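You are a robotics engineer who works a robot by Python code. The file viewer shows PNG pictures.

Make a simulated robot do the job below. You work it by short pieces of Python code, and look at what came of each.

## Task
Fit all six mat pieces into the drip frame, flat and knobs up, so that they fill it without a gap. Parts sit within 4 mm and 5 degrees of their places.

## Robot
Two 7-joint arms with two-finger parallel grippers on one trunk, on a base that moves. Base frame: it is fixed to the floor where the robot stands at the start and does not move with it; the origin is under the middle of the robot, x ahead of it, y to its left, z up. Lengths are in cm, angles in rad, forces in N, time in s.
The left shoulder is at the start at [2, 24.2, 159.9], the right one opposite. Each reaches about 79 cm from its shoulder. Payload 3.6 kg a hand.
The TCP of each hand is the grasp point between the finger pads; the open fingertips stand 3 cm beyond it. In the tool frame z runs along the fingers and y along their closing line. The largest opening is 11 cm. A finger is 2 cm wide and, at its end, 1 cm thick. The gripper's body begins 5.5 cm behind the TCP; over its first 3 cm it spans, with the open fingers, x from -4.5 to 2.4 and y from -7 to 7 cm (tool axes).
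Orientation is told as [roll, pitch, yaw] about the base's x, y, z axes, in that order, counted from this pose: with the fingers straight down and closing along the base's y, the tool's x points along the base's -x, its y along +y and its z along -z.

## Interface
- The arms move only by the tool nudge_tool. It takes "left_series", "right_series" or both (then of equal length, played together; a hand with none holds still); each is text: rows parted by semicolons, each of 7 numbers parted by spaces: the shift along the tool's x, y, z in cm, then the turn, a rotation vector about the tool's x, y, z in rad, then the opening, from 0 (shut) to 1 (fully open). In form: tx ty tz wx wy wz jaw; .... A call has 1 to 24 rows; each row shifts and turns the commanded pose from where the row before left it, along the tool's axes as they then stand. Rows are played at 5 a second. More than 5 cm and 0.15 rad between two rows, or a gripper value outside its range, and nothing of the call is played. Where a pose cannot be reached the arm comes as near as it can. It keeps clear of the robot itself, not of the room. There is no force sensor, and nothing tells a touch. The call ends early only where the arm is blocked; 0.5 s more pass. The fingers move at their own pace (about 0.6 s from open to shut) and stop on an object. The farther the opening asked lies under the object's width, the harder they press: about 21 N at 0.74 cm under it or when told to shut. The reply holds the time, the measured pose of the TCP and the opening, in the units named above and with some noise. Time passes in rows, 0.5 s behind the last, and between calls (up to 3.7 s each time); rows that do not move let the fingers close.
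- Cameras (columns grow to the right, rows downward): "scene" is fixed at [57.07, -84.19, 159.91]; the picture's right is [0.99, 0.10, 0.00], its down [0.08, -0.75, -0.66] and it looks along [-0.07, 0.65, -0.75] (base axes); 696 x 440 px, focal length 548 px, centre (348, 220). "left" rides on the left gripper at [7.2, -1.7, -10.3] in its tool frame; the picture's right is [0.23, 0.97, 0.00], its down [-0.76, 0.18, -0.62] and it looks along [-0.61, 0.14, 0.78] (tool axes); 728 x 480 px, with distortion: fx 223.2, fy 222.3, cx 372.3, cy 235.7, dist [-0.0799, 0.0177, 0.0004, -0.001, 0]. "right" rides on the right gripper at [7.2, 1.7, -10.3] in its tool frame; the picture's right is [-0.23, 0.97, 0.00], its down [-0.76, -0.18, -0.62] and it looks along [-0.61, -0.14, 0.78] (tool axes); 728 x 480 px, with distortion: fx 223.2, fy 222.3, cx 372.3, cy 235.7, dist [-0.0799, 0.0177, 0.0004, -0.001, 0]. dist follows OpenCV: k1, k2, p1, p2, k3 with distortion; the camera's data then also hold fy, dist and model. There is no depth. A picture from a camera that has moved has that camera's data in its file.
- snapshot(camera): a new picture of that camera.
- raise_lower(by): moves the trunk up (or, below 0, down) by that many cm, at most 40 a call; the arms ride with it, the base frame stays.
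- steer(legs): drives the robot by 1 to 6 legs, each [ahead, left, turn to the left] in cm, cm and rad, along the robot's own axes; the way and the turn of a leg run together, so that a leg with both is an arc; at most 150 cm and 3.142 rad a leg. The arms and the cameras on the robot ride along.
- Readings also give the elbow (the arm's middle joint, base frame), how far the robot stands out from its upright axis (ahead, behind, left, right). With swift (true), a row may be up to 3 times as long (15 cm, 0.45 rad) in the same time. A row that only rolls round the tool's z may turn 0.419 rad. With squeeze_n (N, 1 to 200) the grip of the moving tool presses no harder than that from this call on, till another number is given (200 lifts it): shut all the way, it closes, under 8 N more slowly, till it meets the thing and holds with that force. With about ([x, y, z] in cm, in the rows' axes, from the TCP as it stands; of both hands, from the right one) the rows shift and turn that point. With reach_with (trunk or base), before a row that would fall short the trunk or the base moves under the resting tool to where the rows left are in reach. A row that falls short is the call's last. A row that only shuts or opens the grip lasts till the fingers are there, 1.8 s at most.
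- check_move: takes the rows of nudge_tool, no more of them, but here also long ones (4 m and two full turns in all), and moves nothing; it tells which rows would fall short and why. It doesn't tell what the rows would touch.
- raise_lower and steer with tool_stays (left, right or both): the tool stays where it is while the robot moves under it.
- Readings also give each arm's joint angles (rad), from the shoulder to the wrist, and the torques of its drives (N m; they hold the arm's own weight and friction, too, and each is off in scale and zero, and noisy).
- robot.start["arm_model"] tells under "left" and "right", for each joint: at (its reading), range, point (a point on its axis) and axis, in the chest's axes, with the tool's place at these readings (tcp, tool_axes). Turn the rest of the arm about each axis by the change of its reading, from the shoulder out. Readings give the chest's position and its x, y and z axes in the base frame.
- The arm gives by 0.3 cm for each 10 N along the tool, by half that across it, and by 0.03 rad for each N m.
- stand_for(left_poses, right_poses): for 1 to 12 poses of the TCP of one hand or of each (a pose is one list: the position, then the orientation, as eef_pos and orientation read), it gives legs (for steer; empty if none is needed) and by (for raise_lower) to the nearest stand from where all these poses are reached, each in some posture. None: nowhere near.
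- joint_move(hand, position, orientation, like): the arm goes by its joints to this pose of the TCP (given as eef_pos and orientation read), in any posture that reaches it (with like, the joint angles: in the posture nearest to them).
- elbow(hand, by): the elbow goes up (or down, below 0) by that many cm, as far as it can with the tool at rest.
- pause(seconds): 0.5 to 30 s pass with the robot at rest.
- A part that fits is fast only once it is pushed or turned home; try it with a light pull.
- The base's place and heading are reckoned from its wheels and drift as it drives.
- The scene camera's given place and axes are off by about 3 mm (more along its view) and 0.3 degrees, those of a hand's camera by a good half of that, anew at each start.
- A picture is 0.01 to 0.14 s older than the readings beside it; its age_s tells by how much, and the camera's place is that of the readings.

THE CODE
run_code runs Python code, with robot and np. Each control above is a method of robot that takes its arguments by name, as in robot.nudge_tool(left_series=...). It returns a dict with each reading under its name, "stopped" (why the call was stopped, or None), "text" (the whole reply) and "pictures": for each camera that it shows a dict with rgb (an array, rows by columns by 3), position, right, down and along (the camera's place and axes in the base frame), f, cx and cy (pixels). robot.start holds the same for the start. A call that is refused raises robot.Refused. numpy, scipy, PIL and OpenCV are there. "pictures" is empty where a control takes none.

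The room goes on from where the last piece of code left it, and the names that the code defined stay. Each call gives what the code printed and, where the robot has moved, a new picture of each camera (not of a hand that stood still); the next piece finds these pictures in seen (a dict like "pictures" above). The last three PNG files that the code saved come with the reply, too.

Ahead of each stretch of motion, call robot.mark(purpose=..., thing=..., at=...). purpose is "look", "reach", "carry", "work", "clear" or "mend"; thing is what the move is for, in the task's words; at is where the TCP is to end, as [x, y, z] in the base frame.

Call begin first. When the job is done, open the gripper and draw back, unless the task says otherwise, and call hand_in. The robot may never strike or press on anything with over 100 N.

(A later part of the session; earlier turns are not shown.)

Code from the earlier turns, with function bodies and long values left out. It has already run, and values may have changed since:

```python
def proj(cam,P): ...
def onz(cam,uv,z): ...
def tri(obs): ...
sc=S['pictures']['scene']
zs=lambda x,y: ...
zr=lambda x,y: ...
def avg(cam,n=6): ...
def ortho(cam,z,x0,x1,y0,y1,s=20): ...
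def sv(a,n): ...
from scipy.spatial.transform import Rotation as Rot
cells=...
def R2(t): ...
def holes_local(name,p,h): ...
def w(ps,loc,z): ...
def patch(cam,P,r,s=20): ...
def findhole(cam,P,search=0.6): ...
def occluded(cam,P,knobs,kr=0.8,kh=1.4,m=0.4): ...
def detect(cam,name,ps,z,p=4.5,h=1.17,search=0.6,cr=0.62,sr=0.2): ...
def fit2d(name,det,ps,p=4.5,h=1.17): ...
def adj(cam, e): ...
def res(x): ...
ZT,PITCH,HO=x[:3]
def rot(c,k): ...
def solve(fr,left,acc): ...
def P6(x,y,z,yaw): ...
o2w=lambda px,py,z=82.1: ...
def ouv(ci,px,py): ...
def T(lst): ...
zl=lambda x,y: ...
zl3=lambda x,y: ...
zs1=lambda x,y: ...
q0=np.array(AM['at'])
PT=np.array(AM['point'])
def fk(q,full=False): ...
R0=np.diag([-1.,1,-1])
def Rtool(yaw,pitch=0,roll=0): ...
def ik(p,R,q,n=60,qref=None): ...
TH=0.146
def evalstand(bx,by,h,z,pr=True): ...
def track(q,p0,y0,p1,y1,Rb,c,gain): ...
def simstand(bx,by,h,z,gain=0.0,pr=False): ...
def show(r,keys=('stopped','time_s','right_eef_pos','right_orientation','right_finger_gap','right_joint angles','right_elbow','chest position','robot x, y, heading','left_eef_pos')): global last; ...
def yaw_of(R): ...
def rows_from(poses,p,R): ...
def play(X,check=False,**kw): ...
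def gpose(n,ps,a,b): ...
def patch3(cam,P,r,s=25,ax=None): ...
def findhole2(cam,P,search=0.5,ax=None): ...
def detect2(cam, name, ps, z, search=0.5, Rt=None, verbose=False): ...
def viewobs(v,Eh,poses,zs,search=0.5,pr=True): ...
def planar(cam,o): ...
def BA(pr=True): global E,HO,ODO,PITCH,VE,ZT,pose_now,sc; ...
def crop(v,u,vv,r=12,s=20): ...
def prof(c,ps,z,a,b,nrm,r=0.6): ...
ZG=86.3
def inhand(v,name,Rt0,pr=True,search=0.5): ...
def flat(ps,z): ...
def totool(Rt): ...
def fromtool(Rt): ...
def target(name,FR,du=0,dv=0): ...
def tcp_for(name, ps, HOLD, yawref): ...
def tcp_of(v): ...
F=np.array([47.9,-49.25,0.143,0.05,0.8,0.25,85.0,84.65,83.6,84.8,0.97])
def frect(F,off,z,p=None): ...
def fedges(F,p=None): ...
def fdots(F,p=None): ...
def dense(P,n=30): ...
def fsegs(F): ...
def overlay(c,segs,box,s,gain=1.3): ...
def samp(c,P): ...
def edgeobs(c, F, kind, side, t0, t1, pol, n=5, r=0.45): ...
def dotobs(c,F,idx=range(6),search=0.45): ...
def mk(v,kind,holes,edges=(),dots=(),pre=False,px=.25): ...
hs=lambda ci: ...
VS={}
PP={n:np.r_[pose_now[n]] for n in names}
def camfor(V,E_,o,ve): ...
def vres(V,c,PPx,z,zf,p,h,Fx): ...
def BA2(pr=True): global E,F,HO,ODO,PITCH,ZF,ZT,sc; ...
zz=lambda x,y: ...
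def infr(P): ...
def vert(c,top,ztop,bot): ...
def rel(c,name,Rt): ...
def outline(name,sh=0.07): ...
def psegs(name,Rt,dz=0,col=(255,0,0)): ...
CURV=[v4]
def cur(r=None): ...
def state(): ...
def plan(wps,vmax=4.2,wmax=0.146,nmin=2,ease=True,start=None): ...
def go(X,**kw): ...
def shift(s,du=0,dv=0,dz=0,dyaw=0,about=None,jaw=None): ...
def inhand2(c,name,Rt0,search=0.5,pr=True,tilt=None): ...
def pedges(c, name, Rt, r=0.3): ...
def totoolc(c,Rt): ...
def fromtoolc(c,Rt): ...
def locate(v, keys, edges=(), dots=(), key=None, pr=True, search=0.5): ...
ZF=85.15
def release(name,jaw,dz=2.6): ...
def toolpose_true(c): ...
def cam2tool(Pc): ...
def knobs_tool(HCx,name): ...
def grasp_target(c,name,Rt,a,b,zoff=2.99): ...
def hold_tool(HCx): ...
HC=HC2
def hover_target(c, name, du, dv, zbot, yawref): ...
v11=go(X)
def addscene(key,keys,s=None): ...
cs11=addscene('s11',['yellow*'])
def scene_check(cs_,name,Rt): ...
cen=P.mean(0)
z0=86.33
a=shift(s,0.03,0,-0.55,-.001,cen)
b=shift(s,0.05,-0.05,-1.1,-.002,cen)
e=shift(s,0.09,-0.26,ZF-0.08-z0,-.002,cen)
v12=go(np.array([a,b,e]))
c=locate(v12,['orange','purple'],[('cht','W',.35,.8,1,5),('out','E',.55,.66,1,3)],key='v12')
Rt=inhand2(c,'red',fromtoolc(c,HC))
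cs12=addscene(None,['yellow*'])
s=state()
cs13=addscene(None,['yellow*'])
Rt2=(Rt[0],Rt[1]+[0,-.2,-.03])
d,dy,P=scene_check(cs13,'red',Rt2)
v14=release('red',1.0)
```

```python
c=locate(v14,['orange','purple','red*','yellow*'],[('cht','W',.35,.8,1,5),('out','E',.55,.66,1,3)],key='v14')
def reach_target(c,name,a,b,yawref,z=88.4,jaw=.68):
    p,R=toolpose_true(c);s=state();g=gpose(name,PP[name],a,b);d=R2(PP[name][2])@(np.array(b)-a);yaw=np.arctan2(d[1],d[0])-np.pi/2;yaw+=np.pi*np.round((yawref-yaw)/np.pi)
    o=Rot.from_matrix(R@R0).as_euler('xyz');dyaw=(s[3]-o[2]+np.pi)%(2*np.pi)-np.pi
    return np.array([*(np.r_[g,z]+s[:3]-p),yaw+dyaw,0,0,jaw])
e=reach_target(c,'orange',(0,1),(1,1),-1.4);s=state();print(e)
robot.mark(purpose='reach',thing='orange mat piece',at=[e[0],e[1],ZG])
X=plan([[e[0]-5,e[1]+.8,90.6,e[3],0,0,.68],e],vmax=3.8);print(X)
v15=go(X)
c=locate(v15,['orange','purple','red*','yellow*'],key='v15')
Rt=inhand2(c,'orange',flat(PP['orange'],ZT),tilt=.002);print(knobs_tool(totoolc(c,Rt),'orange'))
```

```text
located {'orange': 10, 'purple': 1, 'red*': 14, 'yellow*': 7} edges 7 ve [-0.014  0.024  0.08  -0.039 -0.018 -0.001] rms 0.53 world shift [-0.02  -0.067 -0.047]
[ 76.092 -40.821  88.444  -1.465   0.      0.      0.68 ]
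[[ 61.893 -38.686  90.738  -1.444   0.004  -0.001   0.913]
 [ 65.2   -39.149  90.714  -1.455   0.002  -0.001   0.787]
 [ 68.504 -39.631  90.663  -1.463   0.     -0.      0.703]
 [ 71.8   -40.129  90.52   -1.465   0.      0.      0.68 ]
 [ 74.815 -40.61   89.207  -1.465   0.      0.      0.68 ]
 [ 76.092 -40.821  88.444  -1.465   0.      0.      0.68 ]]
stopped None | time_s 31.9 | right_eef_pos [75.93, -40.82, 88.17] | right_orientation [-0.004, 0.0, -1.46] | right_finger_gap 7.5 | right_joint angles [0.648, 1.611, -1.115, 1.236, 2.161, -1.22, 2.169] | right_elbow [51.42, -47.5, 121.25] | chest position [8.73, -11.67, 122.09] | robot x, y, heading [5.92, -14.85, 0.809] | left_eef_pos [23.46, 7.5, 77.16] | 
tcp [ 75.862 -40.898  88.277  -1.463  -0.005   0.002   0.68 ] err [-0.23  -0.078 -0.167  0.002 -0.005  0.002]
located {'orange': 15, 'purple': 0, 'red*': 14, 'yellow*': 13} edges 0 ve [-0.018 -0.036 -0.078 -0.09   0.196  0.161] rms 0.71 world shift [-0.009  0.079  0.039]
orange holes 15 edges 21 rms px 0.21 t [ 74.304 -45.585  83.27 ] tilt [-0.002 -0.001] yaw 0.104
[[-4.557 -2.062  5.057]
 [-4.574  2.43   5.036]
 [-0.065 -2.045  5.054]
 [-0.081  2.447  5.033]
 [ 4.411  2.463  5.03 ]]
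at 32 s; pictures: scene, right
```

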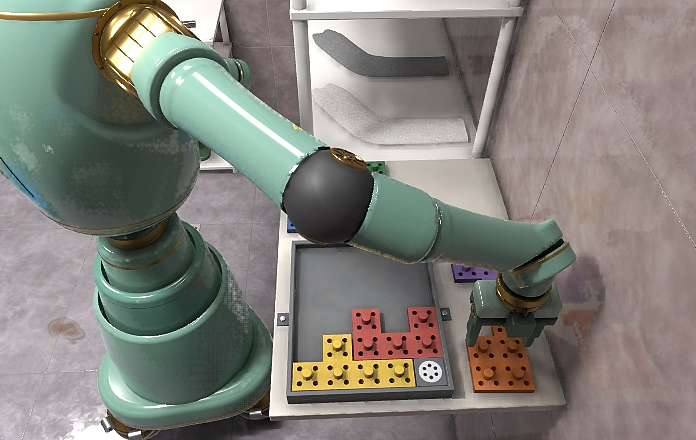

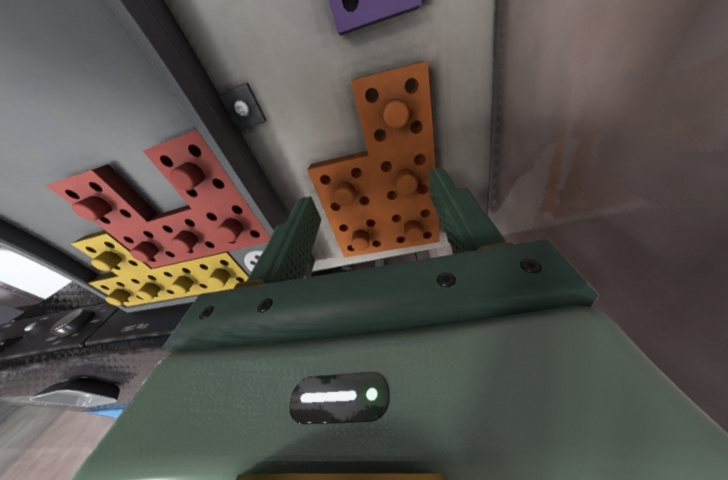

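```python
def do_grasp(c,name,Rt,a,b,marks,key):
    e=grasp_target(c,name,Rt,a,b,3.02);s=state()
    m=e.copy();m[2]=s[2]-1.1;cl=e.copy();cl[6]=0
    robot.mark(purpose='reach',thing=name+' mat piece',at=list(e[:3]))
    v=go(np.array([m,e,e,cl]))
    c=locate(v,marks,key=key)
    Rt=inhand2(c,name,Rt,tilt=.004);H=totoolc(c,Rt);print(knobs_tool(H,name));return v,c,Rt,H
v16,c,Rt,HC=do_grasp(c,'orange',Rt,(0,1),(1,1),['red*','yellow*'],'v16')
e=hover_target(c,'orange',-0.1,0.3,85.35,TH+np.pi/2);s=state();print(e)
X=plan([shift(s,-.15,0,2.2),shift(s,-3.0,0.4,4.6,.25),[e[0]+2.2,e[1]+1.2,90.9,e[3]-.2,0,0,0],e]);print(X);play(X,check=True)
```

```text
move [ 0.227 -0.049 -2.024 -0.004  0.002 -0.     0.   ]
stopped None | time_s 33.6 | right_eef_pos [76.22, -40.78, 86.36] | right_orientation [-0.003, 0.0, -1.471] | right_finger_gap 5.87 | right_joint angles [0.634, 1.56, -1.122, 1.176, 2.15, -1.192, 2.147] | right_elbow [51.97, -46.58, 119.82] | chest position [8.72, -11.66, 122.09] | robot x, y, heading [5.92, -14.85, 0.809] | left_eef_pos [23.45, 7.51, 77.16] | 
tcp [ 76.123 -40.907  86.351  -1.472  -0.004   0.001   0.   ] err [ 0.033  0.04   0.098 -0.005 -0.001 -0.001]
located {'red*': 14, 'yellow*': 11} edges 0 ve [ 0.016 -0.058  0.009 -0.013  0.037  0.004] rms 0.54 world shift [ 0.021  0.037 -0.043]
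orange holes 11 edges 14 rms px 0.16 t [ 74.341 -45.585  83.208] tilt [ 0.    -0.011] yaw 0.1048
[[-4.512 -2.255  3.106]
 [-4.488  2.238  3.088]
 [-0.02  -2.28   3.057]
 [ 0.004  2.213  3.039]
 [ 4.496  2.188  2.99 ]]
[ 48.54  -39.654  89.618   1.707   0.      0.      0.   ]
[[ 75.915 -40.929  88.782  -1.47   -0.004   0.001   0.   ]
 [ 74.258 -40.935  90.568  -1.333  -0.004   0.001   0.   ]
 [ 72.789 -40.935  90.951  -1.191  -0.004   0.001   0.   ]
 [ 71.419 -40.908  90.951  -1.049  -0.004   0.001   0.   ]
 [ 70.118 -40.845  90.951  -0.908  -0.003   0.001   0.   ]
 [ 68.878 -40.751  90.95   -0.766  -0.003   0.001   0.   ]
 [ 67.69  -40.631  90.95   -0.624  -0.003   0.001   0.   ]
 [ 66.547 -40.488  90.949  -0.482  -0.003   0.001   0.   ]
 [ 65.441 -40.327  90.949  -0.341  -0.003   0.001   0.   ]
 [ 64.364 -40.151  90.947  -0.199  -0.002   0.      0.   ]
 [ 63.307 -39.966  90.946  -0.057  -0.002   0.      0.   ]
 [ 62.264 -39.774  90.944   0.085  -0.002   0.      0.   ]
 [ 61.225 -39.581  90.942   0.226  -0.002   0.      0.   ]
 [ 60.184 -39.39   90.939   0.368  -0.001   0.      0.   ]
 [ 59.131 -39.206  90.936   0.51   -0.001   0.      0.   ]
 [ 58.06  -39.033  90.933   0.651  -0.001   0.      0.   ]
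 [ 56.962 -38.875  90.929   0.793  -0.001   0.      0.   ]
 [ 55.83  -38.735  90.924   0.935  -0.      0.      0.   ]
 [ 54.655 -38.62   90.919   1.077  -0.      0.      0.   ]
 [ 53.429 -38.531  90.914   1.218  -0.      0.      0.   ]
 [ 52.145 -38.474  90.907   1.36   -0.      0.      0.   ]
 [ 50.794 -38.454  90.9     1.502  -0.      0.      0.   ]
 [ 49.264 -39.174  90.128   1.644   0.      0.      0.   ]
 [ 48.54  -39.654  89.618   1.707   0.      0.      0.   ]]
24 rows every row is in reach
at 34 s; pictures: scene, right
```

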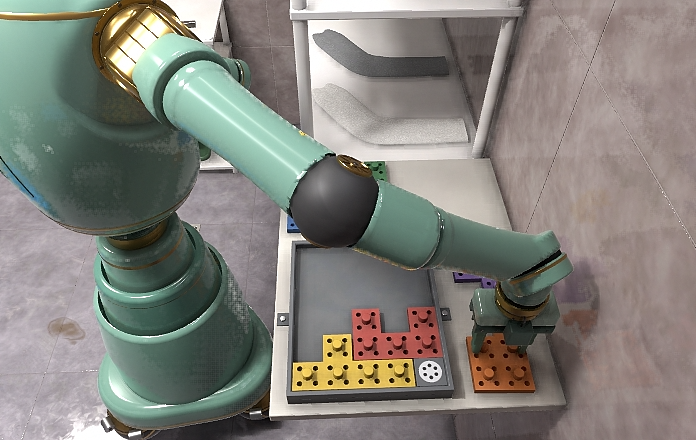

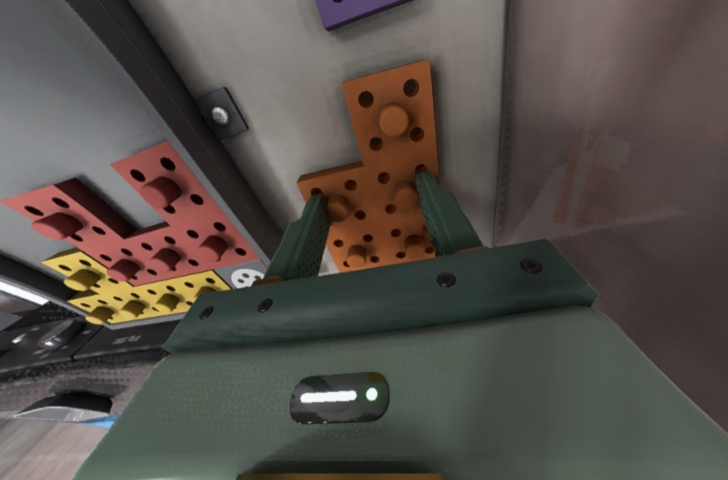

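```python
robot.mark(purpose='carry',thing='orange mat piece',at=[e[0],e[1],87.9])
v17=go(X)
c=locate(v17,['red*','yellow*','blue','green'],key='v17')
Rt=inhand2(c,'orange',fromtoolc(c,HC));d,dy,P=rel(c,'orange',Rt)
cs17=addscene(None,['yellow*','red*']);scene_check(cs17,'orange',Rt)
sv(overlay(c,fsegs(F)+psegs('orange',Rt)+psegs('yellow',flat(PP['yellow*'],ZF),0,(0,0,255))+psegs('red',flat(PP['red*'],ZF),0,(0,0,255)),(0,0,728,310),2.4,1.1),'z.png')
```

```text
stopped None | time_s 39.0 | right_eef_pos [48.59, -39.75, 89.37] | right_orientation [-0.002, 0.002, 1.712] | right_finger_gap 5.87 | right_joint angles [0.859, 2.162, -1.775, 2.377, 1.325, -0.731, -0.328] | right_elbow [40.3, -53.73, 132.5] | chest position [8.88, -11.6, 121.93] | robot x, y, heading [5.92, -14.85, 0.809] | left_eef_pos [23.46, 7.49, 77.16] | 
tcp [ 48.59  -39.822  89.609   1.712  -0.      0.002   0.   ] err [ 0.05  -0.169 -0.01   0.005 -0.     0.002]
located {'red*': 13, 'yellow*': 13, 'blue': 0, 'green': 0} edges 0 ve [-0.014  0.016  0.132 -0.016 -0.243  0.113] rms 0.57 world shift [ 0.022  0.094 -0.094]
orange holes 10 edges 13 rms px 0.17 t [ 50.229 -34.95   86.414] tilt [-0.004  0.017] yaw -2.9952
orange offset u,v [-0.056  0.175] yaw 0.0042 z [86.414 86.405 86.491 86.482 86.559]
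yellow* scene diff [ 0.004 -0.001  0.   ] 14
red* scene diff [ 0.021  0.01  -0.001] 14
scene 3 0.02 orange offset u,v [-0.046  0.198] yaw 0.0031 z [86.47 86.47 86.47 86.47 86.47]
at 39 s; pictures: scene, right, z.png
```

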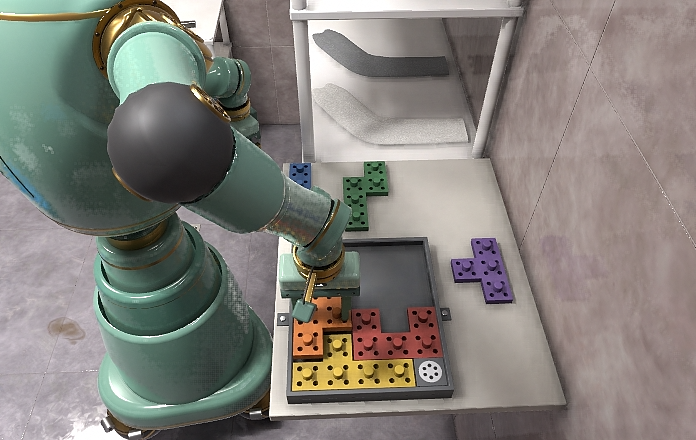

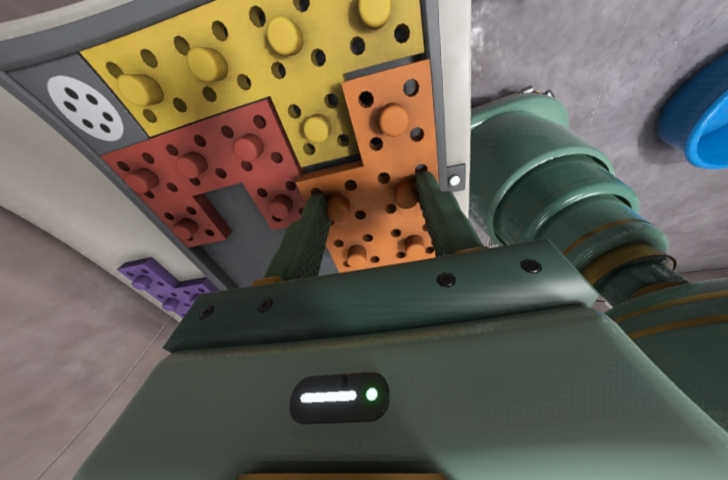

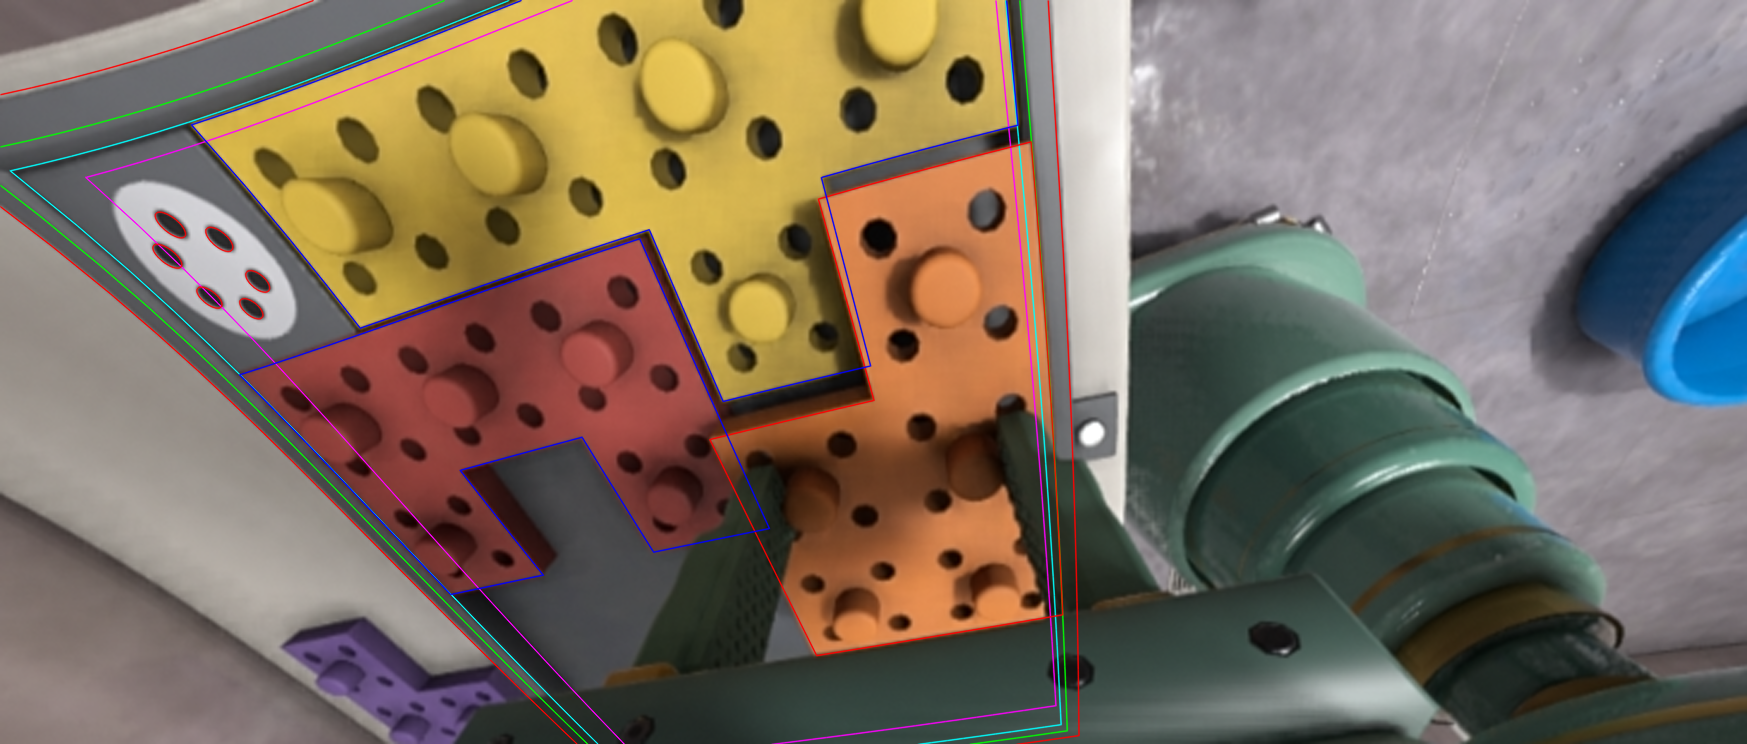

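```python
s=state();cen=P.mean(0);z0=P[:,2].mean();dz=ZF-z0
X=np.array([shift(s,-.11,0,-0.25,-.004,cen),shift(s,-.11,0,-0.9,-.004,cen),shift(s,-.09,-.2,dz+.25,-.004,cen),shift(s,-.08,-.42,dz+.12,-.004,cen),shift(s,-.08,-.42,dz-.08,-.004,cen)])
v18=go(X)
c=locate(v18,['red*','yellow*'],key='v18')
Rt=inhand2(c,'orange',fromtoolc(c,HC));d,dy,P=rel(c,'orange',Rt)
cs18=addscene(None,['yellow*','red*']);scene_check(cs18,'orange',Rt)
sv(overlay(c,[],(180,0,520,290),4.5,1.1),'z.png')
```

```text
stopped None | time_s 40.4 | right_eef_pos [48.6, -40.13, 87.86] | right_orientation [-0.002, 0.002, 1.71] | right_finger_gap 5.87 | right_joint angles [0.869, 2.117, -1.829, 2.337, 1.26, -0.698, -0.3] | right_elbow [41.09, -54.05, 131.62] | chest position [8.85, -11.59, 121.93] | robot x, y, heading [5.92, -14.85, 0.809] | left_eef_pos [23.45, 7.51, 77.16] | 
tcp [ 48.642 -40.098  87.948   1.709  -0.003   0.002   0.   ] err [ 0.075  0.154  0.047  0.    -0.002  0.001]
located {'red*': 14, 'yellow*': 12} edges 0 ve [-0.011 -0.031  0.087  0.107 -0.207  0.231] rms 0.66 world shift [ 0.014  0.029 -0.088]
orange holes 9 edges 13 rms px 0.3 t [ 50.289 -35.324  84.763] tilt [-0.005  0.024] yaw -2.9982
orange offset u,v [-0.061 -0.195] yaw 0.0012 z [84.763 84.756 84.871 84.864 84.972]
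yellow* scene diff [ 0.011 -0.054  0.004] 15
red* scene diff [ 0.021  0.011 -0.001] 15
scene 3 0.009 orange offset u,v [-0.157 -0.179] yaw 0.0102 z [84.845 84.845 84.845 84.845 84.845]
at 40 s; pictures: scene, right, z.png
```

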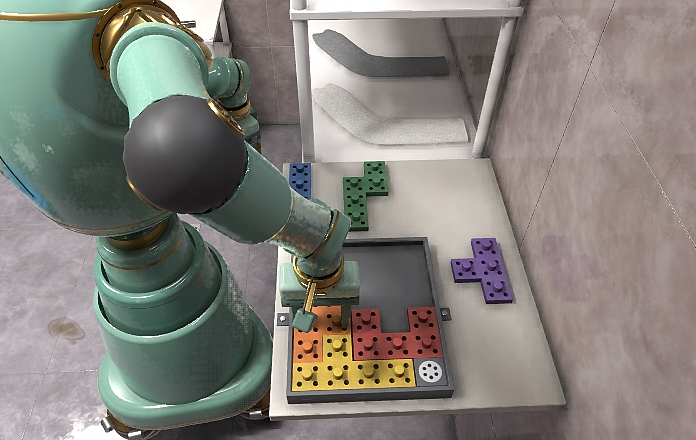

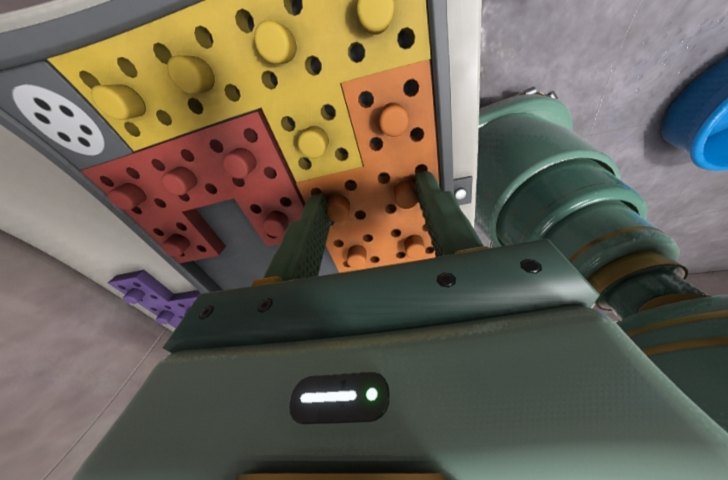

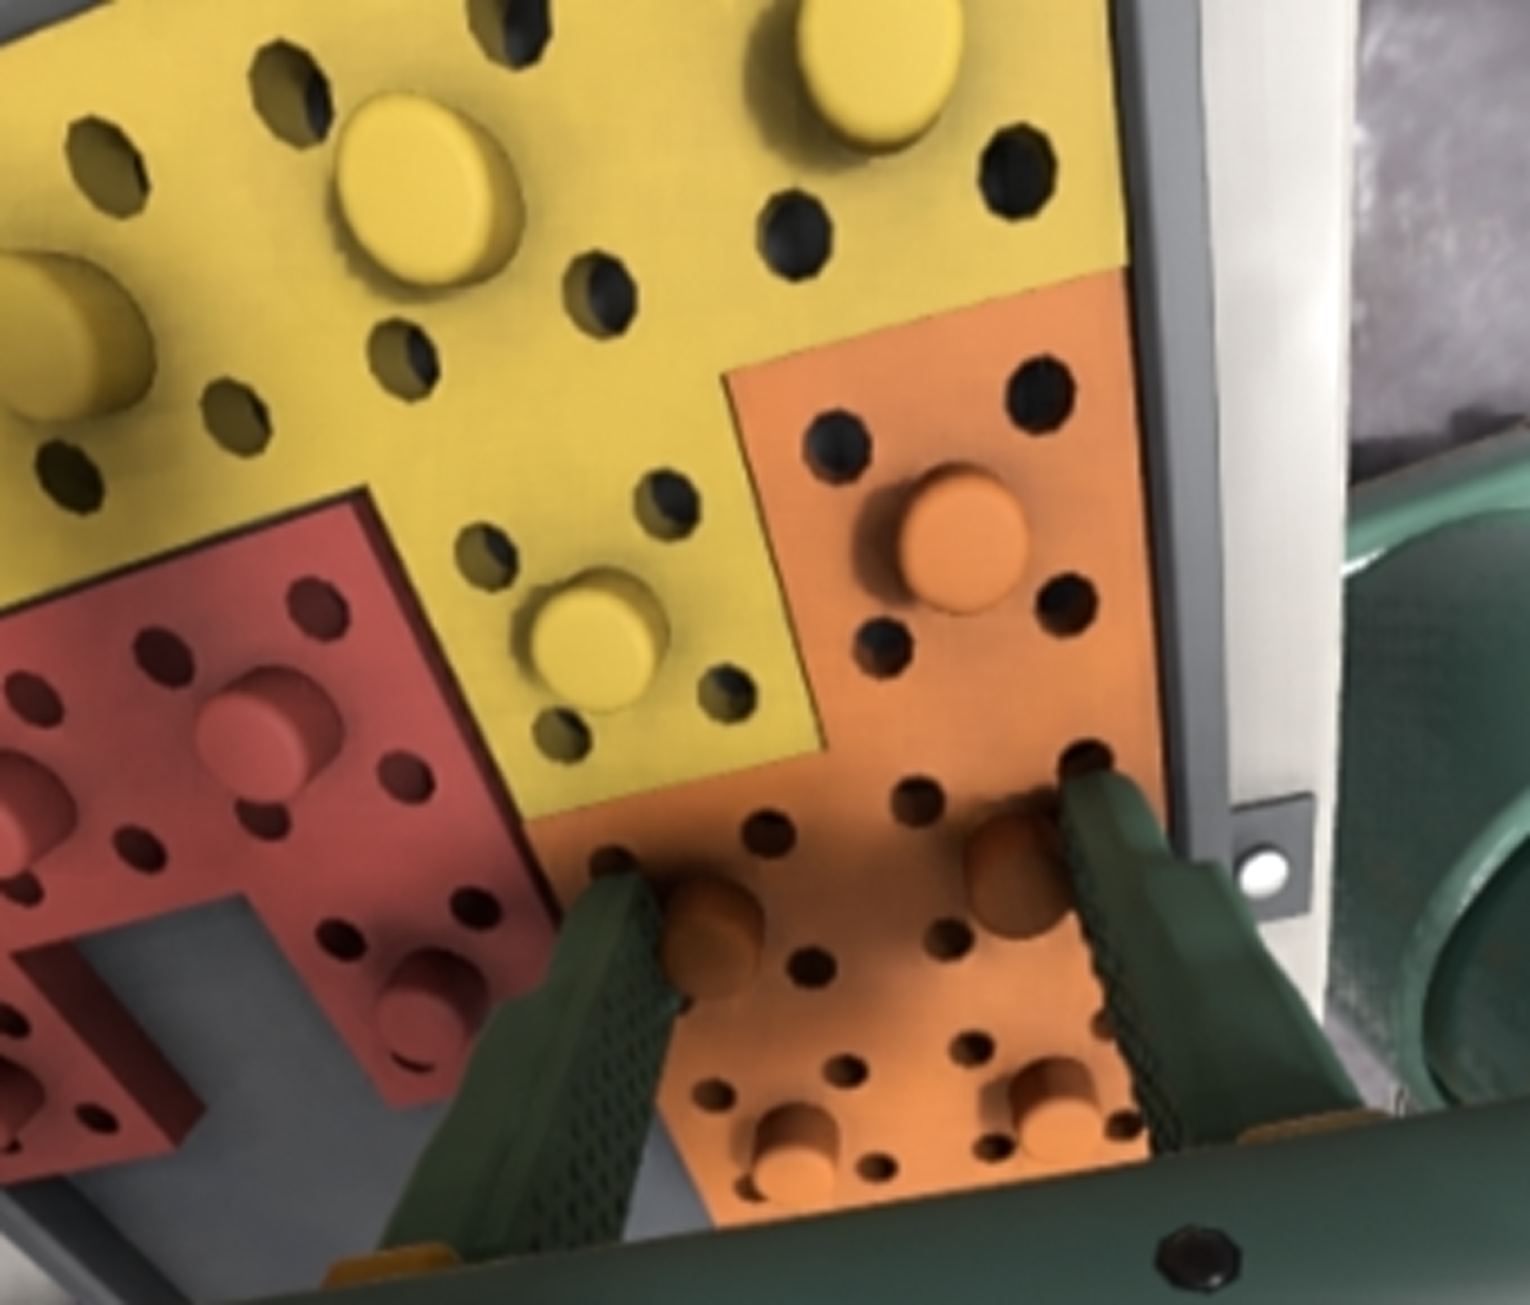

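```python
PP['orange*']=target('orange',F,-0.1,-0.19);PP['yellow*']=PP['yellow*']+[0.011,-0.054,0.004]
e=reach_target(c,'blue',(0,1),(0,2),np.pi+TH);s=state();print(e)
s1=shift(s,0,0,3,jaw=.62)
X=plan([[e[0]+2.5,e[1]-4,90.6,e[3]-.15,0,0,.68],e],start=s1)
play(np.vstack([s1,X]),check=True)
Rb=np.array(last['chest axes']).T;cp=np.array(last['chest position']);sh=Rb@PT[1]+cp;print('shoulder',sh)
for dzs in (0,4,6,8):
    print(dzs,[np.linalg.norm(np.array(p)+[0,0,19]-sh-[0,0,dzs]).round(1) for p in [(40.2,-11.1,88.4),(41.5,-12,91),(45,-18,91),(47,-18,91),(51.3,-25.9,91),(74,-25.3,86.3)]])
for q4 in (2.3,2.4,2.51):
    q=q0.copy();q[3]=q4;pts=fk(q)[2];print(q4,np.linalg.norm(pts[5]-pts[1]))
```

```text
[ 40.192 -11.148  88.495   3.289   0.      0.      0.68 ]
14 rows right hand would fall short: row 6, 7, 8, 9 (row 6: joint 4 at its end (1 is at the shoulder); short by 1.2 cm and 0.07 rad; another posture of the arm reaches the last pose; with reach_with the robot looks for a place from which the rows are in reach)
shoulder [ 27.639 -26.869 121.725]
0 [np.float64(24.7), np.float64(23.5), np.float64(22.7), np.float64(24.3), np.float64(26.4), np.float64(49.2)]
4 [np.float64(27.2), np.float64(25.7), np.float64(25.0), np.float64(26.5), np.float64(28.4), np.float64(50.7)]
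6 [np.float64(28.6), np.float64(27.0), np.float64(26.3), np.float64(27.7), np.float64(29.6), np.float64(51.5)]
8 [np.float64(30.1), np.float64(28.3), np.float64(27.7), np.float64(29.0), np.float64(30.8), np.float64(52.4)]
2.3 29.91438004727382
2.4 27.269839115809926
2.51 24.28538119077131
at 40 s; pictures: scene
```

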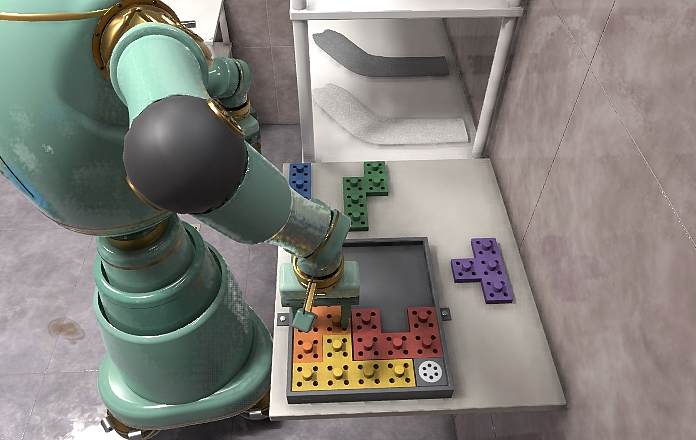

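```python
s=state();o=s.copy();o[6]=.61
robot.mark(purpose='clear',thing='orange mat piece',at=[s[0],s[1],s[2]+7])
play(np.array([o]))
r=robot.raise_lower(by=7);show(r)
v19=avg('right',4);CURV[0]=v19;print(state())
cs19=addscene('s19',['yellow*','red*','orange*'])
c=locate(v19,['red*','yellow*','orange*','purple'],[],[0,1,2,3,4,5],key='v19')
e=reach_target(c,'blue',(0,1),(0,2),np.pi+TH);s=state();print(e)
X=plan([[47.5,-26,92.5,s[3]+.75,0,0,.66],[e[0]+2.2,e[1]-3.2,90.2,e[3]-.15,0,0,.68],e]);print(X);play(X,check=True)
```

```text
stopped None | time_s 41.0 | right_eef_pos [48.63, -40.14, 87.82] | right_orientation [-0.001, 0.001, 1.709] | right_finger_gap 6.63 | right_joint angles [0.869, 2.115, -1.827, 2.335, 1.264, -0.698, -0.302] | right_elbow [41.26, -53.42, 131.48] | chest position [8.86, -11.59, 121.93] | robot x, y, heading [5.92, -14.85, 0.809] | left_eef_pos [23.45, 7.51, 77.16] | 
stopped None | time_s 42.4 | right_eef_pos [48.63, -40.1, 94.8] | right_orientation [-0.001, 0.001, 1.709] | right_finger_gap 6.67 | right_joint angles [0.106, 2.079, -1.33, 2.318, 0.937, -0.382, 0.072] | right_elbow [47.34, -47.84, 141.64] | chest position [7.68, -12.96, 128.98] | robot x, y, heading [5.92, -14.85, 0.809] | left_eef_pos [23.35, 7.69, 84.05] | 
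[ 48.801 -40.057  94.773   1.708  -0.002   0.      0.61 ]
yellow* scene diff [ 0.    -0.001 -0.   ] 16
red* scene diff [ 0.016  0.013 -0.001] 15
orange* scene diff [0.    0.006 0.002] 10
located {'red*': 15, 'yellow*': 17, 'orange*': 17, 'purple': 11} edges 0 ve [ 0.065 -0.012 -0.049 -0.006  0.085  0.1  ] rms 0.55 world shift [-0.069 -0.034  0.031]
[ 40.309 -11.1    88.369   3.286   0.      0.      0.68 ]
[[ 48.778 -38.387  94.527   1.794  -0.002   0.      0.617]
 [ 48.649 -35.636  94.108   1.937  -0.001   0.      0.629]
 [ 48.421 -32.928  93.678   2.08   -0.001   0.      0.639]
 [ 48.116 -30.264  93.239   2.224  -0.      0.      0.648]
 [ 47.752 -27.642  92.79    2.367  -0.      0.      0.656]
 [ 47.328 -25.074  92.341   2.51    0.      0.      0.662]
 [ 46.636 -22.646  91.961   2.653   0.      0.      0.668]
 [ 45.659 -20.285  91.59    2.797   0.      0.      0.673]
 [ 44.448 -17.876  91.134   2.94    0.      0.      0.678]
 [ 43.055 -15.306  90.497   3.083   0.      0.      0.68 ]
 [ 41.28  -12.427  89.228   3.226   0.      0.      0.68 ]
 [ 40.309 -11.1    88.369   3.286   0.      0.      0.68 ]]
12 rows every row is in reach
at 42 s; pictures: scene, right, left
```

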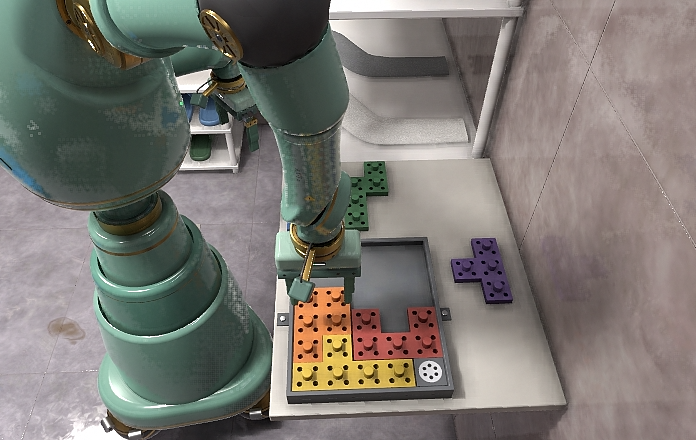

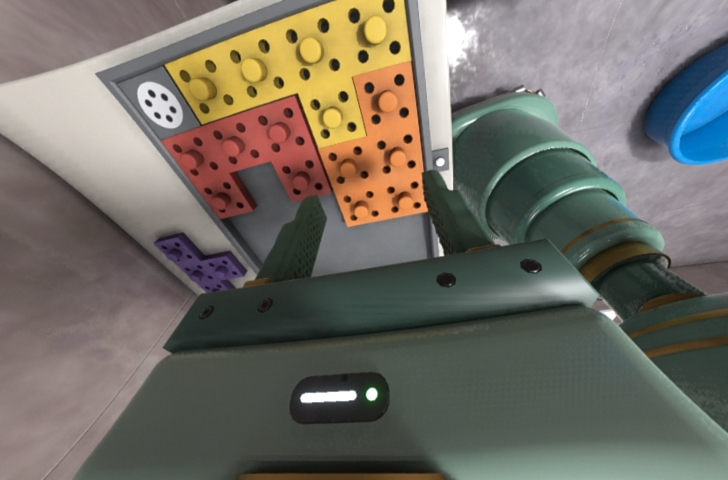

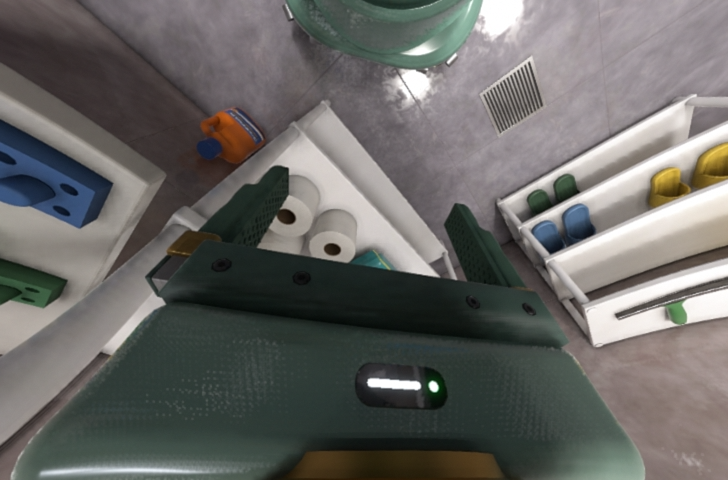

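```python
robot.mark(purpose='reach',thing='blue mat piece',at=[e[0],e[1],ZG])
v20=go(X)
c=locate(v20,['blue','green'],key='v20')
Rt=inhand2(c,'blue',flat(PP['blue'],ZT),tilt=.002);print(knobs_tool(totoolc(c,Rt),'blue'))
```

```text
stopped None | time_s 45.3 | right_eef_pos [40.19, -11.24, 88.33] | right_orientation [-0.003, 0.002, -2.995] | right_finger_gap 7.47 | right_joint angles [0.264, 0.878, -0.878, 2.272, 1.339, -1.991, -0.761] | right_elbow [47.02, -39.21, 107.91] | chest position [7.64, -12.99, 128.99] | robot x, y, heading [5.92, -14.85, 0.809] | left_eef_pos [23.52, 7.52, 84.16] | 
tcp [ 40.217 -11.345  88.502   3.287  -0.001  -0.001   0.68 ] err [-0.091 -0.245  0.133  0.002 -0.001 -0.001]
located {'blue': 13, 'green': 2} edges 0 ve [ 0.081  0.007  0.1   -0.058  0.136  0.049] rms 0.86 world shift [-0.074 -0.075 -0.073]
blue holes 13 edges 16 rms px 0.26 t [ 41.196 -17.8    83.254] tilt [-0.001 -0.   ] yaw 0.1443
[[ 0.132  6.451  5.177]
 [ 4.625  6.46   5.161]
 [ 0.141  1.959  5.177]
 [ 0.15  -2.533  5.177]
 [ 0.16  -7.026  5.177]]
at 45 s; pictures: scene, right
```

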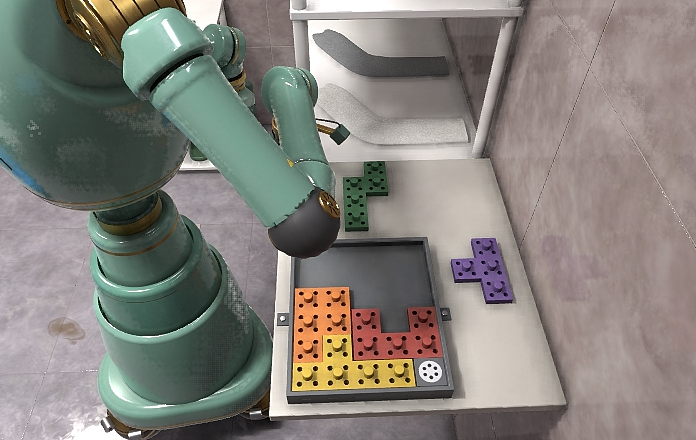

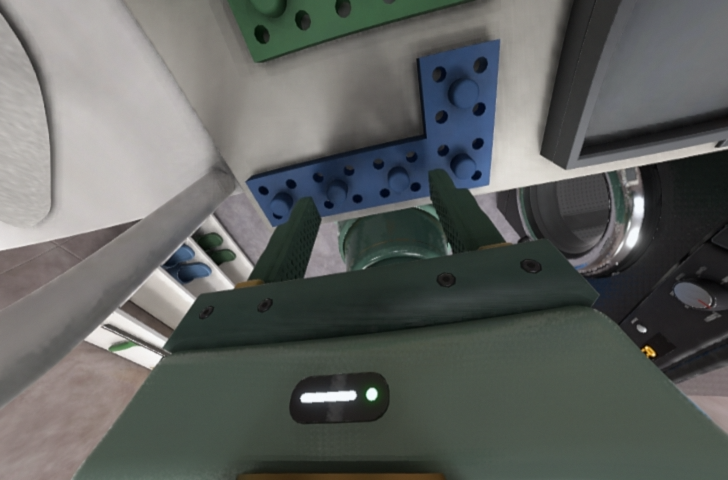

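```python
v21,c,Rt,HC=do_grasp(c,'blue',Rt,(0,1),(0,2),['blue','green'],None)
e=hover_target(c,'blue',0.15,-0.05,85.35,TH+np.pi/2);s=state();print(e)
X=plan([shift(s,.1,-.05,2.3),shift(s,2.5,-2.0,4.5,-.22),[e[0]-.8,e[1]+1.8,90.7,e[3]+.15,0,0,0],e]);print(X);play(X,check=True)
```

```text
move [ 0.096  0.272 -2.157 -0.002  0.     0.002  0.   ]
stopped None | time_s 47.0 | right_eef_pos [40.33, -10.83, 86.23] | right_orientation [-0.003, 0.001, -2.999] | right_finger_gap 5.87 | right_joint angles [0.243, 0.848, -0.887, 2.203, 1.265, -1.923, -0.826] | right_elbow [46.08, -39.46, 107.43] | chest position [7.63, -12.97, 128.99] | robot x, y, heading [5.92, -14.85, 0.809] | left_eef_pos [23.5, 7.54, 84.15] | 
tcp [ 40.187 -11.037  86.334   3.284  -0.002   0.001   0.   ] err [-0.127  0.036 -0.011 -0.001 -0.001  0.001]
located {'blue': 11, 'green': 1} edges 0 ve [ 0.111 -0.047  0.011 -0.001  0.127 -0.342] rms 1.15 world shift [ 0.021 -0.113 -0.038]
blue holes 11 edges 16 rms px 0.23 t [ 41.197 -17.795  83.258] tilt [-0.007 -0.002] yaw 0.1425
[[ 0.012  6.717  3.014]
 [ 4.504  6.732  2.991]
 [ 0.027  2.224  3.025]
 [ 0.042 -2.268  3.036]
 [ 0.057 -6.76   3.046]]
[ 51.385 -25.783  89.58    1.713   0.      0.      0.   ]
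[[ 40.305 -11.077  88.708   3.284  -0.002   0.001   0.   ]
 [ 41.997 -12.001  90.523   3.154  -0.002   0.001   0.   ]
 [ 43.367 -13.046  90.834   3.016  -0.002   0.001   0.   ]
 [ 44.49  -14.181  90.832   2.878  -0.002   0.001   0.   ]
 [ 45.499 -15.364  90.828   2.74   -0.002   0.001   0.   ]
 [ 46.413 -16.593  90.822   2.602  -0.002   0.001   0.   ]
 [ 47.254 -17.869  90.811   2.464  -0.001   0.001   0.   ]
 [ 48.043 -19.193  90.796   2.327  -0.001   0.      0.   ]
 [ 48.8   -20.562  90.775   2.189  -0.      0.      0.   ]
 [ 49.547 -21.979  90.748   2.051  -0.      0.      0.   ]
 [ 50.305 -23.441  90.714   1.913  -0.      0.      0.   ]
 [ 51.062 -25.015  90.169   1.775   0.      0.      0.   ]
 [ 51.385 -25.783  89.58    1.713   0.      0.      0.   ]]
13 rows every row is in reach
at 47 s; pictures: scene, right
```

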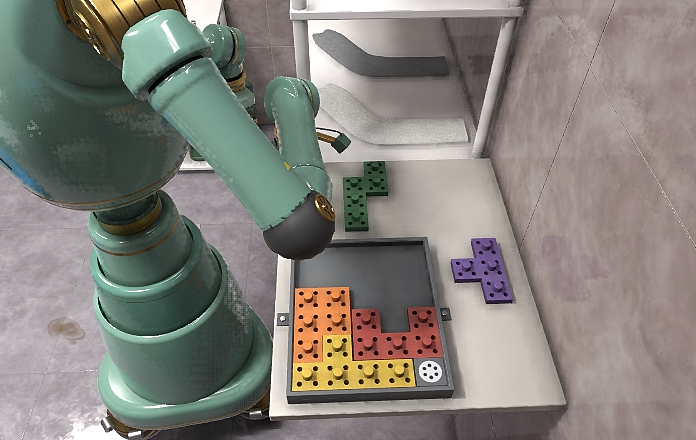

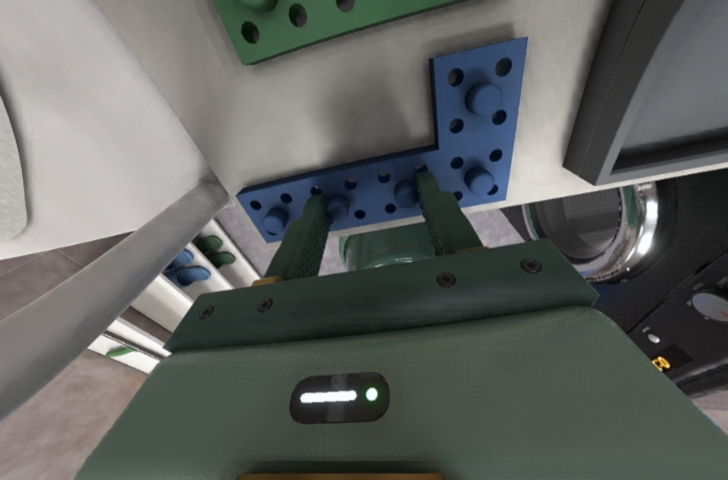

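```python
robot.mark(purpose='carry',thing='blue mat piece',at=[e[0],e[1],87.9])
v22=go(X)
cs22=addscene('s22',['yellow*','red*','orange*'])
c=locate(v22,['red*','orange*','purple','green'],[('out','W',.05,.42,1,4),('out','E',.6,.97,1,4)],key='v22')
VS.pop('s11');VS['v7']['holes']=[h for h in VS['v7']['holes'] if h[0]!='yellow*']
for k in ('s14','v14','v15','v16','v17','v18'): VS[k]['holes']=[h for h in VS[k]['holes'] if h[0]!='yellow*']
VS['v20']['holes']=[h for h in VS['v20']['holes'] if h[0]!='green']
for k in ('v5','v6','v9','v10','v12','v16','v18','v20'): VS.pop(k)
BA2();F[7]=F[6]-.23;F[8]=ZF-1.17
c=VS['v22']['c']
Rt=inhand2(c,'blue',fromtoolc(c,HC));d,dy,P=rel(c,'blue',Rt);rel(c,'blue',fromtoolc(c,HC))
scene_check(cs22,'blue',Rt)
for n in ('yellow','red','orange'): rel(c,n,flat(PP[n+'*'],ZF))
sv(overlay(c,fsegs(F)+psegs('blue',Rt)+psegs('orange',flat(PP['orange*'],ZF),0,(0,0,255))+psegs('red',flat(PP['red*'],ZF),0,(0,0,255)),(0,0,728,310),2.4,1.1),'z.png')
```

```text
stopped None | time_s 50.0 | right_eef_pos [51.64, -25.71, 89.51] | right_orientation [-0.004, 0.001, 1.718] | right_finger_gap 5.87 | right_joint angles [-0.171, 1.559, -0.571, 2.203, 1.3, -1.119, 0.218] | right_elbow [50.31, -48.6, 126.68] | chest position [7.65, -12.99, 129.01] | robot x, y, heading [5.92, -14.85, 0.809] | left_eef_pos [23.52, 7.53, 84.15] | 
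tcp [ 51.641 -25.691  89.64    1.716  -0.003   0.002   0.   ] err [ 0.255  0.092  0.06   0.003 -0.003  0.002]
yellow* scene diff [-0.    -0.001 -0.   ] 16
red* scene diff [0.002 0.007 0.   ] 15
orange* scene diff [0.003 0.003 0.001] 13
located {'red*': 0, 'orange*': 3, 'purple': 10, 'green': 2} edges 8 ve [ 0.106 -0.099  0.065 -0.166 -0.311 -0.019] rms 0.64 world shift [-0.108 -0.029 -0.113]
ZT,ZF,p,h [83.275 84.862  4.491  1.158] [0.151 0.151 0.007 0.002] rms 0.54
E [ 0.084  0.029  0.489 -0.313  0.135 -0.117] sd [0.03  0.092 0.116 0.066 0.094 0.113] odo [ 0.085  0.06  -0.002]
F [ 47.794 -49.105   0.143   0.06    0.787   0.23   85.012  84.77   83.673  84.926   0.947] [0.038 0.04  0.002 0.    0.008 0.    0.151 0.    0.    0.151 0.005]
{'blue': array([ 41.209, -17.795,   0.144]), 'green': array([ 51.864, -16.251,   0.145]), 'yellow': array([ 66.951, -14.064,   0.144]), 'red': array([ 73.901, -10.92 ,   0.124]), 'purple': array([ 76.998, -29.578,   0.147]), 'orange': array([ 74.31 , -45.581,   0.105]), 'yellow*': array([ 47.675, -49.191,  -1.427]), 'red*': array([ 55.483, -38.981,   4.854]), 'orange*': array([ 50.267, -35.322,   3.285])}
sc [ 0. -0. -0. -0.  0. -0.] 0.62
r0 [ 0.003  0.032 -0.048 -0.049  0.079  0.013] 0.66
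l0 [ 0.  0.  0. -0. -0.  0.] 0.48
v1 [ 0.096  0.056  0.001 -0.087 -0.049 -0.092] 0.52
v2 [-0.005  0.11   0.017  0.025  0.026 -0.154] 0.57
v3 [-0.019 -0.035 -0.038  0.099  0.057  0.031] 0.54
v4 [-0.041 -0.099  0.122  0.013 -0.025 -0.035] 0.5
v7 [ 0.071  0.042 -0.06  -0.001  0.006 -0.008] 0.39
v8 [-0.131 -0.028  0.045  0.07   0.035 -0.002] 0.49
v11 [ 0.019 -0.004  0.013 -0.027 -0.013 -0.09 ] 0.31
s14 [ 0.  0. -0.  0.  0.  0.] 0.5
v14 [-0.012  0.013  0.045 -0.046 -0.026 -0.057] 0.5
v15 [-0.015 -0.037 -0.098 -0.002  0.123  0.116] 0.71
v17 [-0.038  0.039  0.078 -0.027 -0.143  0.139] 0.63
s19 [-0.  0.  0. -0.  0.  0.] 0.42
v19 [ 0.029 -0.006 -0.062  0.017  0.146  0.102] 0.45
s22 [-0. -0.  0. -0. -0.  0.] 0.43
v22 [ 0.061 -0.076  0.035 -0.064 -0.181  0.01 ] 0.46
blue holes 11 edges 16 rms px 0.1 t [ 44.955 -26.681  86.499] tilt [-0.004  0.005] yaw -1.4304
blue offset u,v [0.383 0.131] yaw -0.0026 z [86.499 86.522 86.512 86.525 86.538]
blue offset u,v [0.387 0.135] yaw -0.0025 z [86.508 86.539 86.521 86.533 86.545]
scene 12 0.021 blue offset u,v [0.379 0.149] yaw -0.0021 z [86.52 86.52 86.52 86.52 86.52]
yellow offset u,v [-0.13  -0.065] yaw 0.0005 z [84.862 84.862 84.862 84.862 84.862]
red offset u,v [ 0.068 -0.062] yaw -0.0011 z [84.862 84.862 84.862 84.862 84.862]
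orange offset u,v [-0.079 -0.183] yaw 0.0001 z [84.862 84.862 84.862 84.862 84.862]
at 50 s; pictures: scene, right, z.png
```

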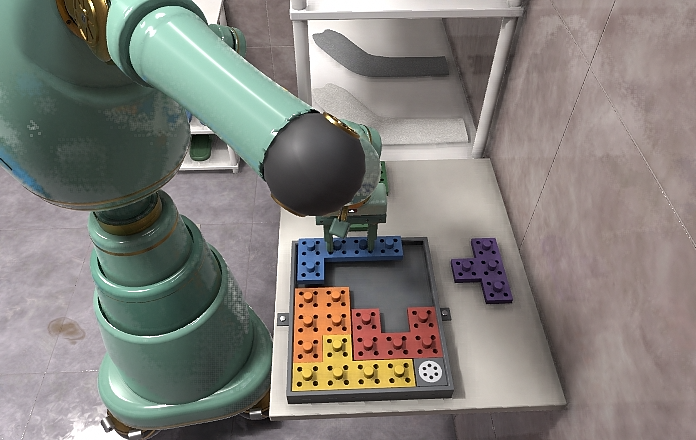

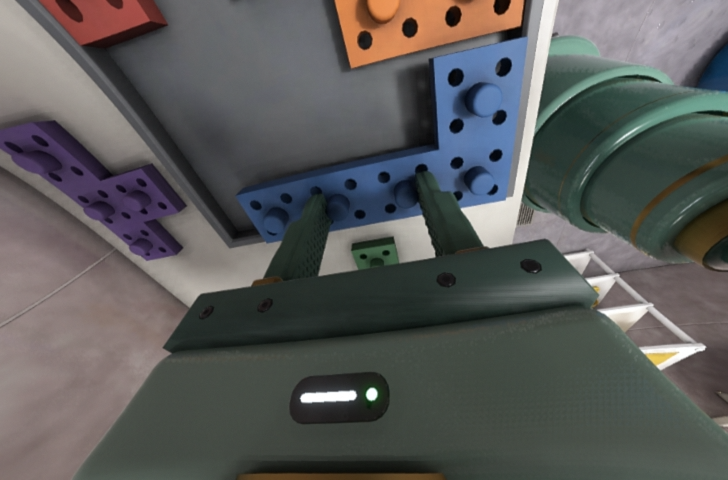

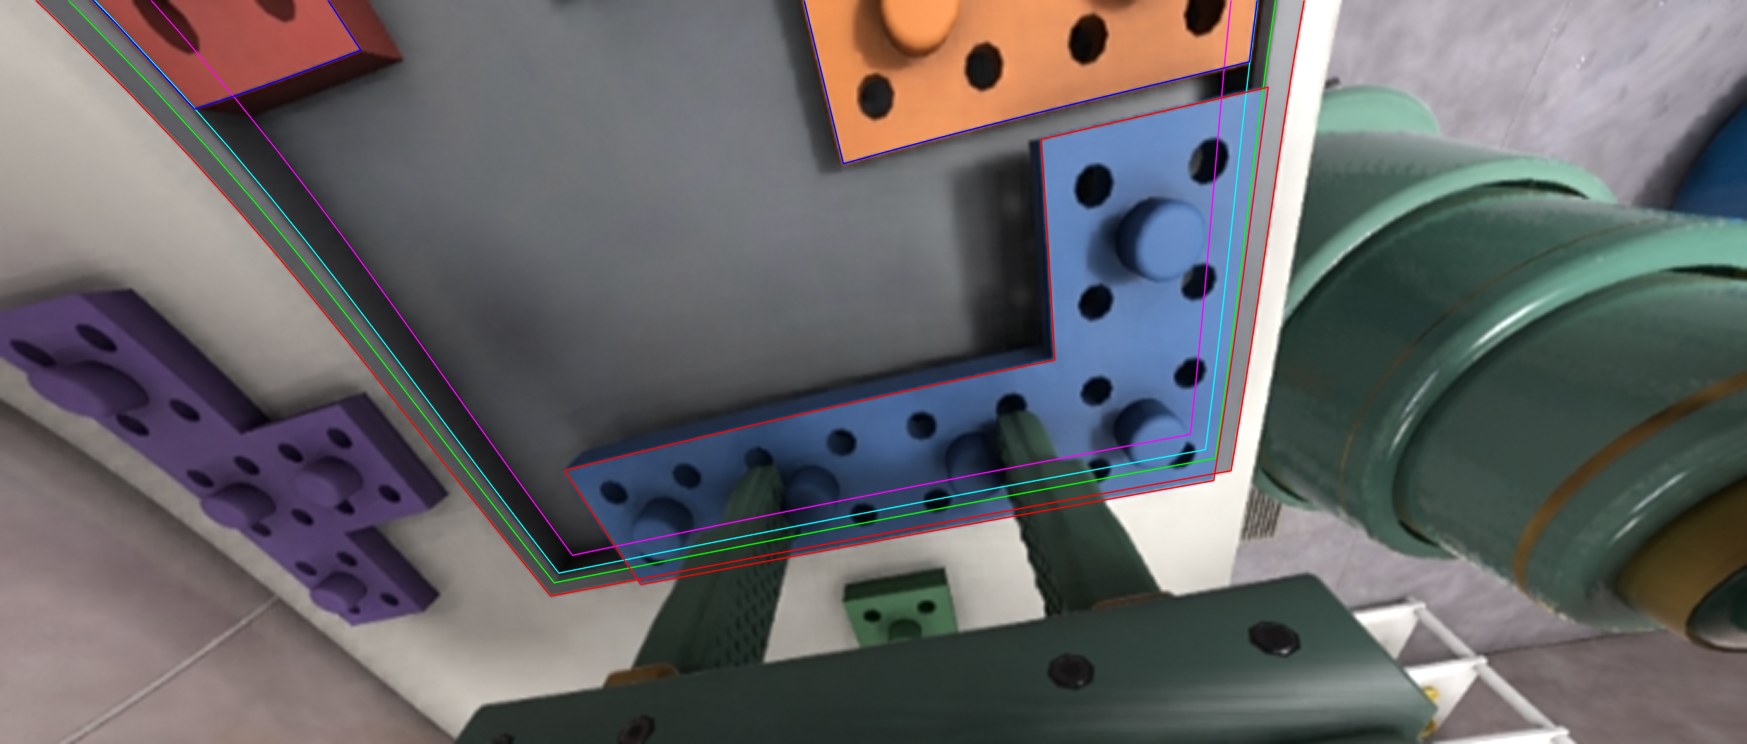

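```python
s=state();cen=P.mean(0);z0=P[:,2].mean();dz=ZF-z0
X=np.array([shift(s,-.18,-.15,-0.3,.0025,cen),shift(s,-.25,-.15,-0.95,.0025,cen),shift(s,-.4,-.08,dz+.3,.0025,cen),shift(s,-.57,.04,dz+.12,.0025,cen),shift(s,-.57,.04,dz-.08,.0025,cen)])
v23=go(X)
c=locate(v23,['orange*','purple','green'],[('out','W',.05,.38,1,4),('out','E',.65,.97,1,4)],key='v23')
Rt=inhand2(c,'blue',fromtoolc(c,HC));d,dy,P=rel(c,'blue',Rt)
cs23=addscene(None,['yellow*','red*','orange*']);scene_check(cs23,'blue',Rt)
sv(overlay(c,[],(180,0,560,280),4.3,1.2),'z.png')
```

```text
stopped None | time_s 51.3 | right_eef_pos [51.13, -25.72, 87.81] | right_orientation [-0.002, 0.001, 1.719] | right_finger_gap 5.87 | right_joint angles [-0.176, 1.494, -0.583, 2.175, 1.258, -1.141, 0.216] | right_elbow [49.96, -48.6, 124.56] | chest position [7.66, -13.0, 129.02] | robot x, y, heading [5.92, -14.85, 0.809] | left_eef_pos [23.54, 7.51, 84.15] | 
tcp [ 51.105 -25.788  87.845   1.716  -0.002  -0.      0.   ] err [ 0.038 -0.059 -0.057 -0.003  0.001 -0.002]
located {'orange*': 2, 'purple': 10, 'green': 0} edges 7 ve [ 0.037  0.042 -0.03   0.078 -0.048 -0.275] rms 0.46 world shift [-0.036  0.017  0.049]
blue holes 11 edges 16 rms px 0.09 t [ 44.432 -26.756  84.825] tilt [-0.002  0.002] yaw -1.4275
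blue offset u,v [-0.143  0.146] yaw 0.0003 z [84.825 84.835 84.835 84.844 84.853]
yellow* scene diff [ 0.002 -0.006  0.001] 16
red* scene diff [-0.005 -0.002  0.001] 15
orange* scene diff [-0.001  0.004 -0.   ] 13
scene 12 0.013 blue offset u,v [-0.153  0.179] yaw 0.0003 z [84.838 84.838 84.838 84.838 84.838]
at 51 s; pictures: scene, right, z.png
```

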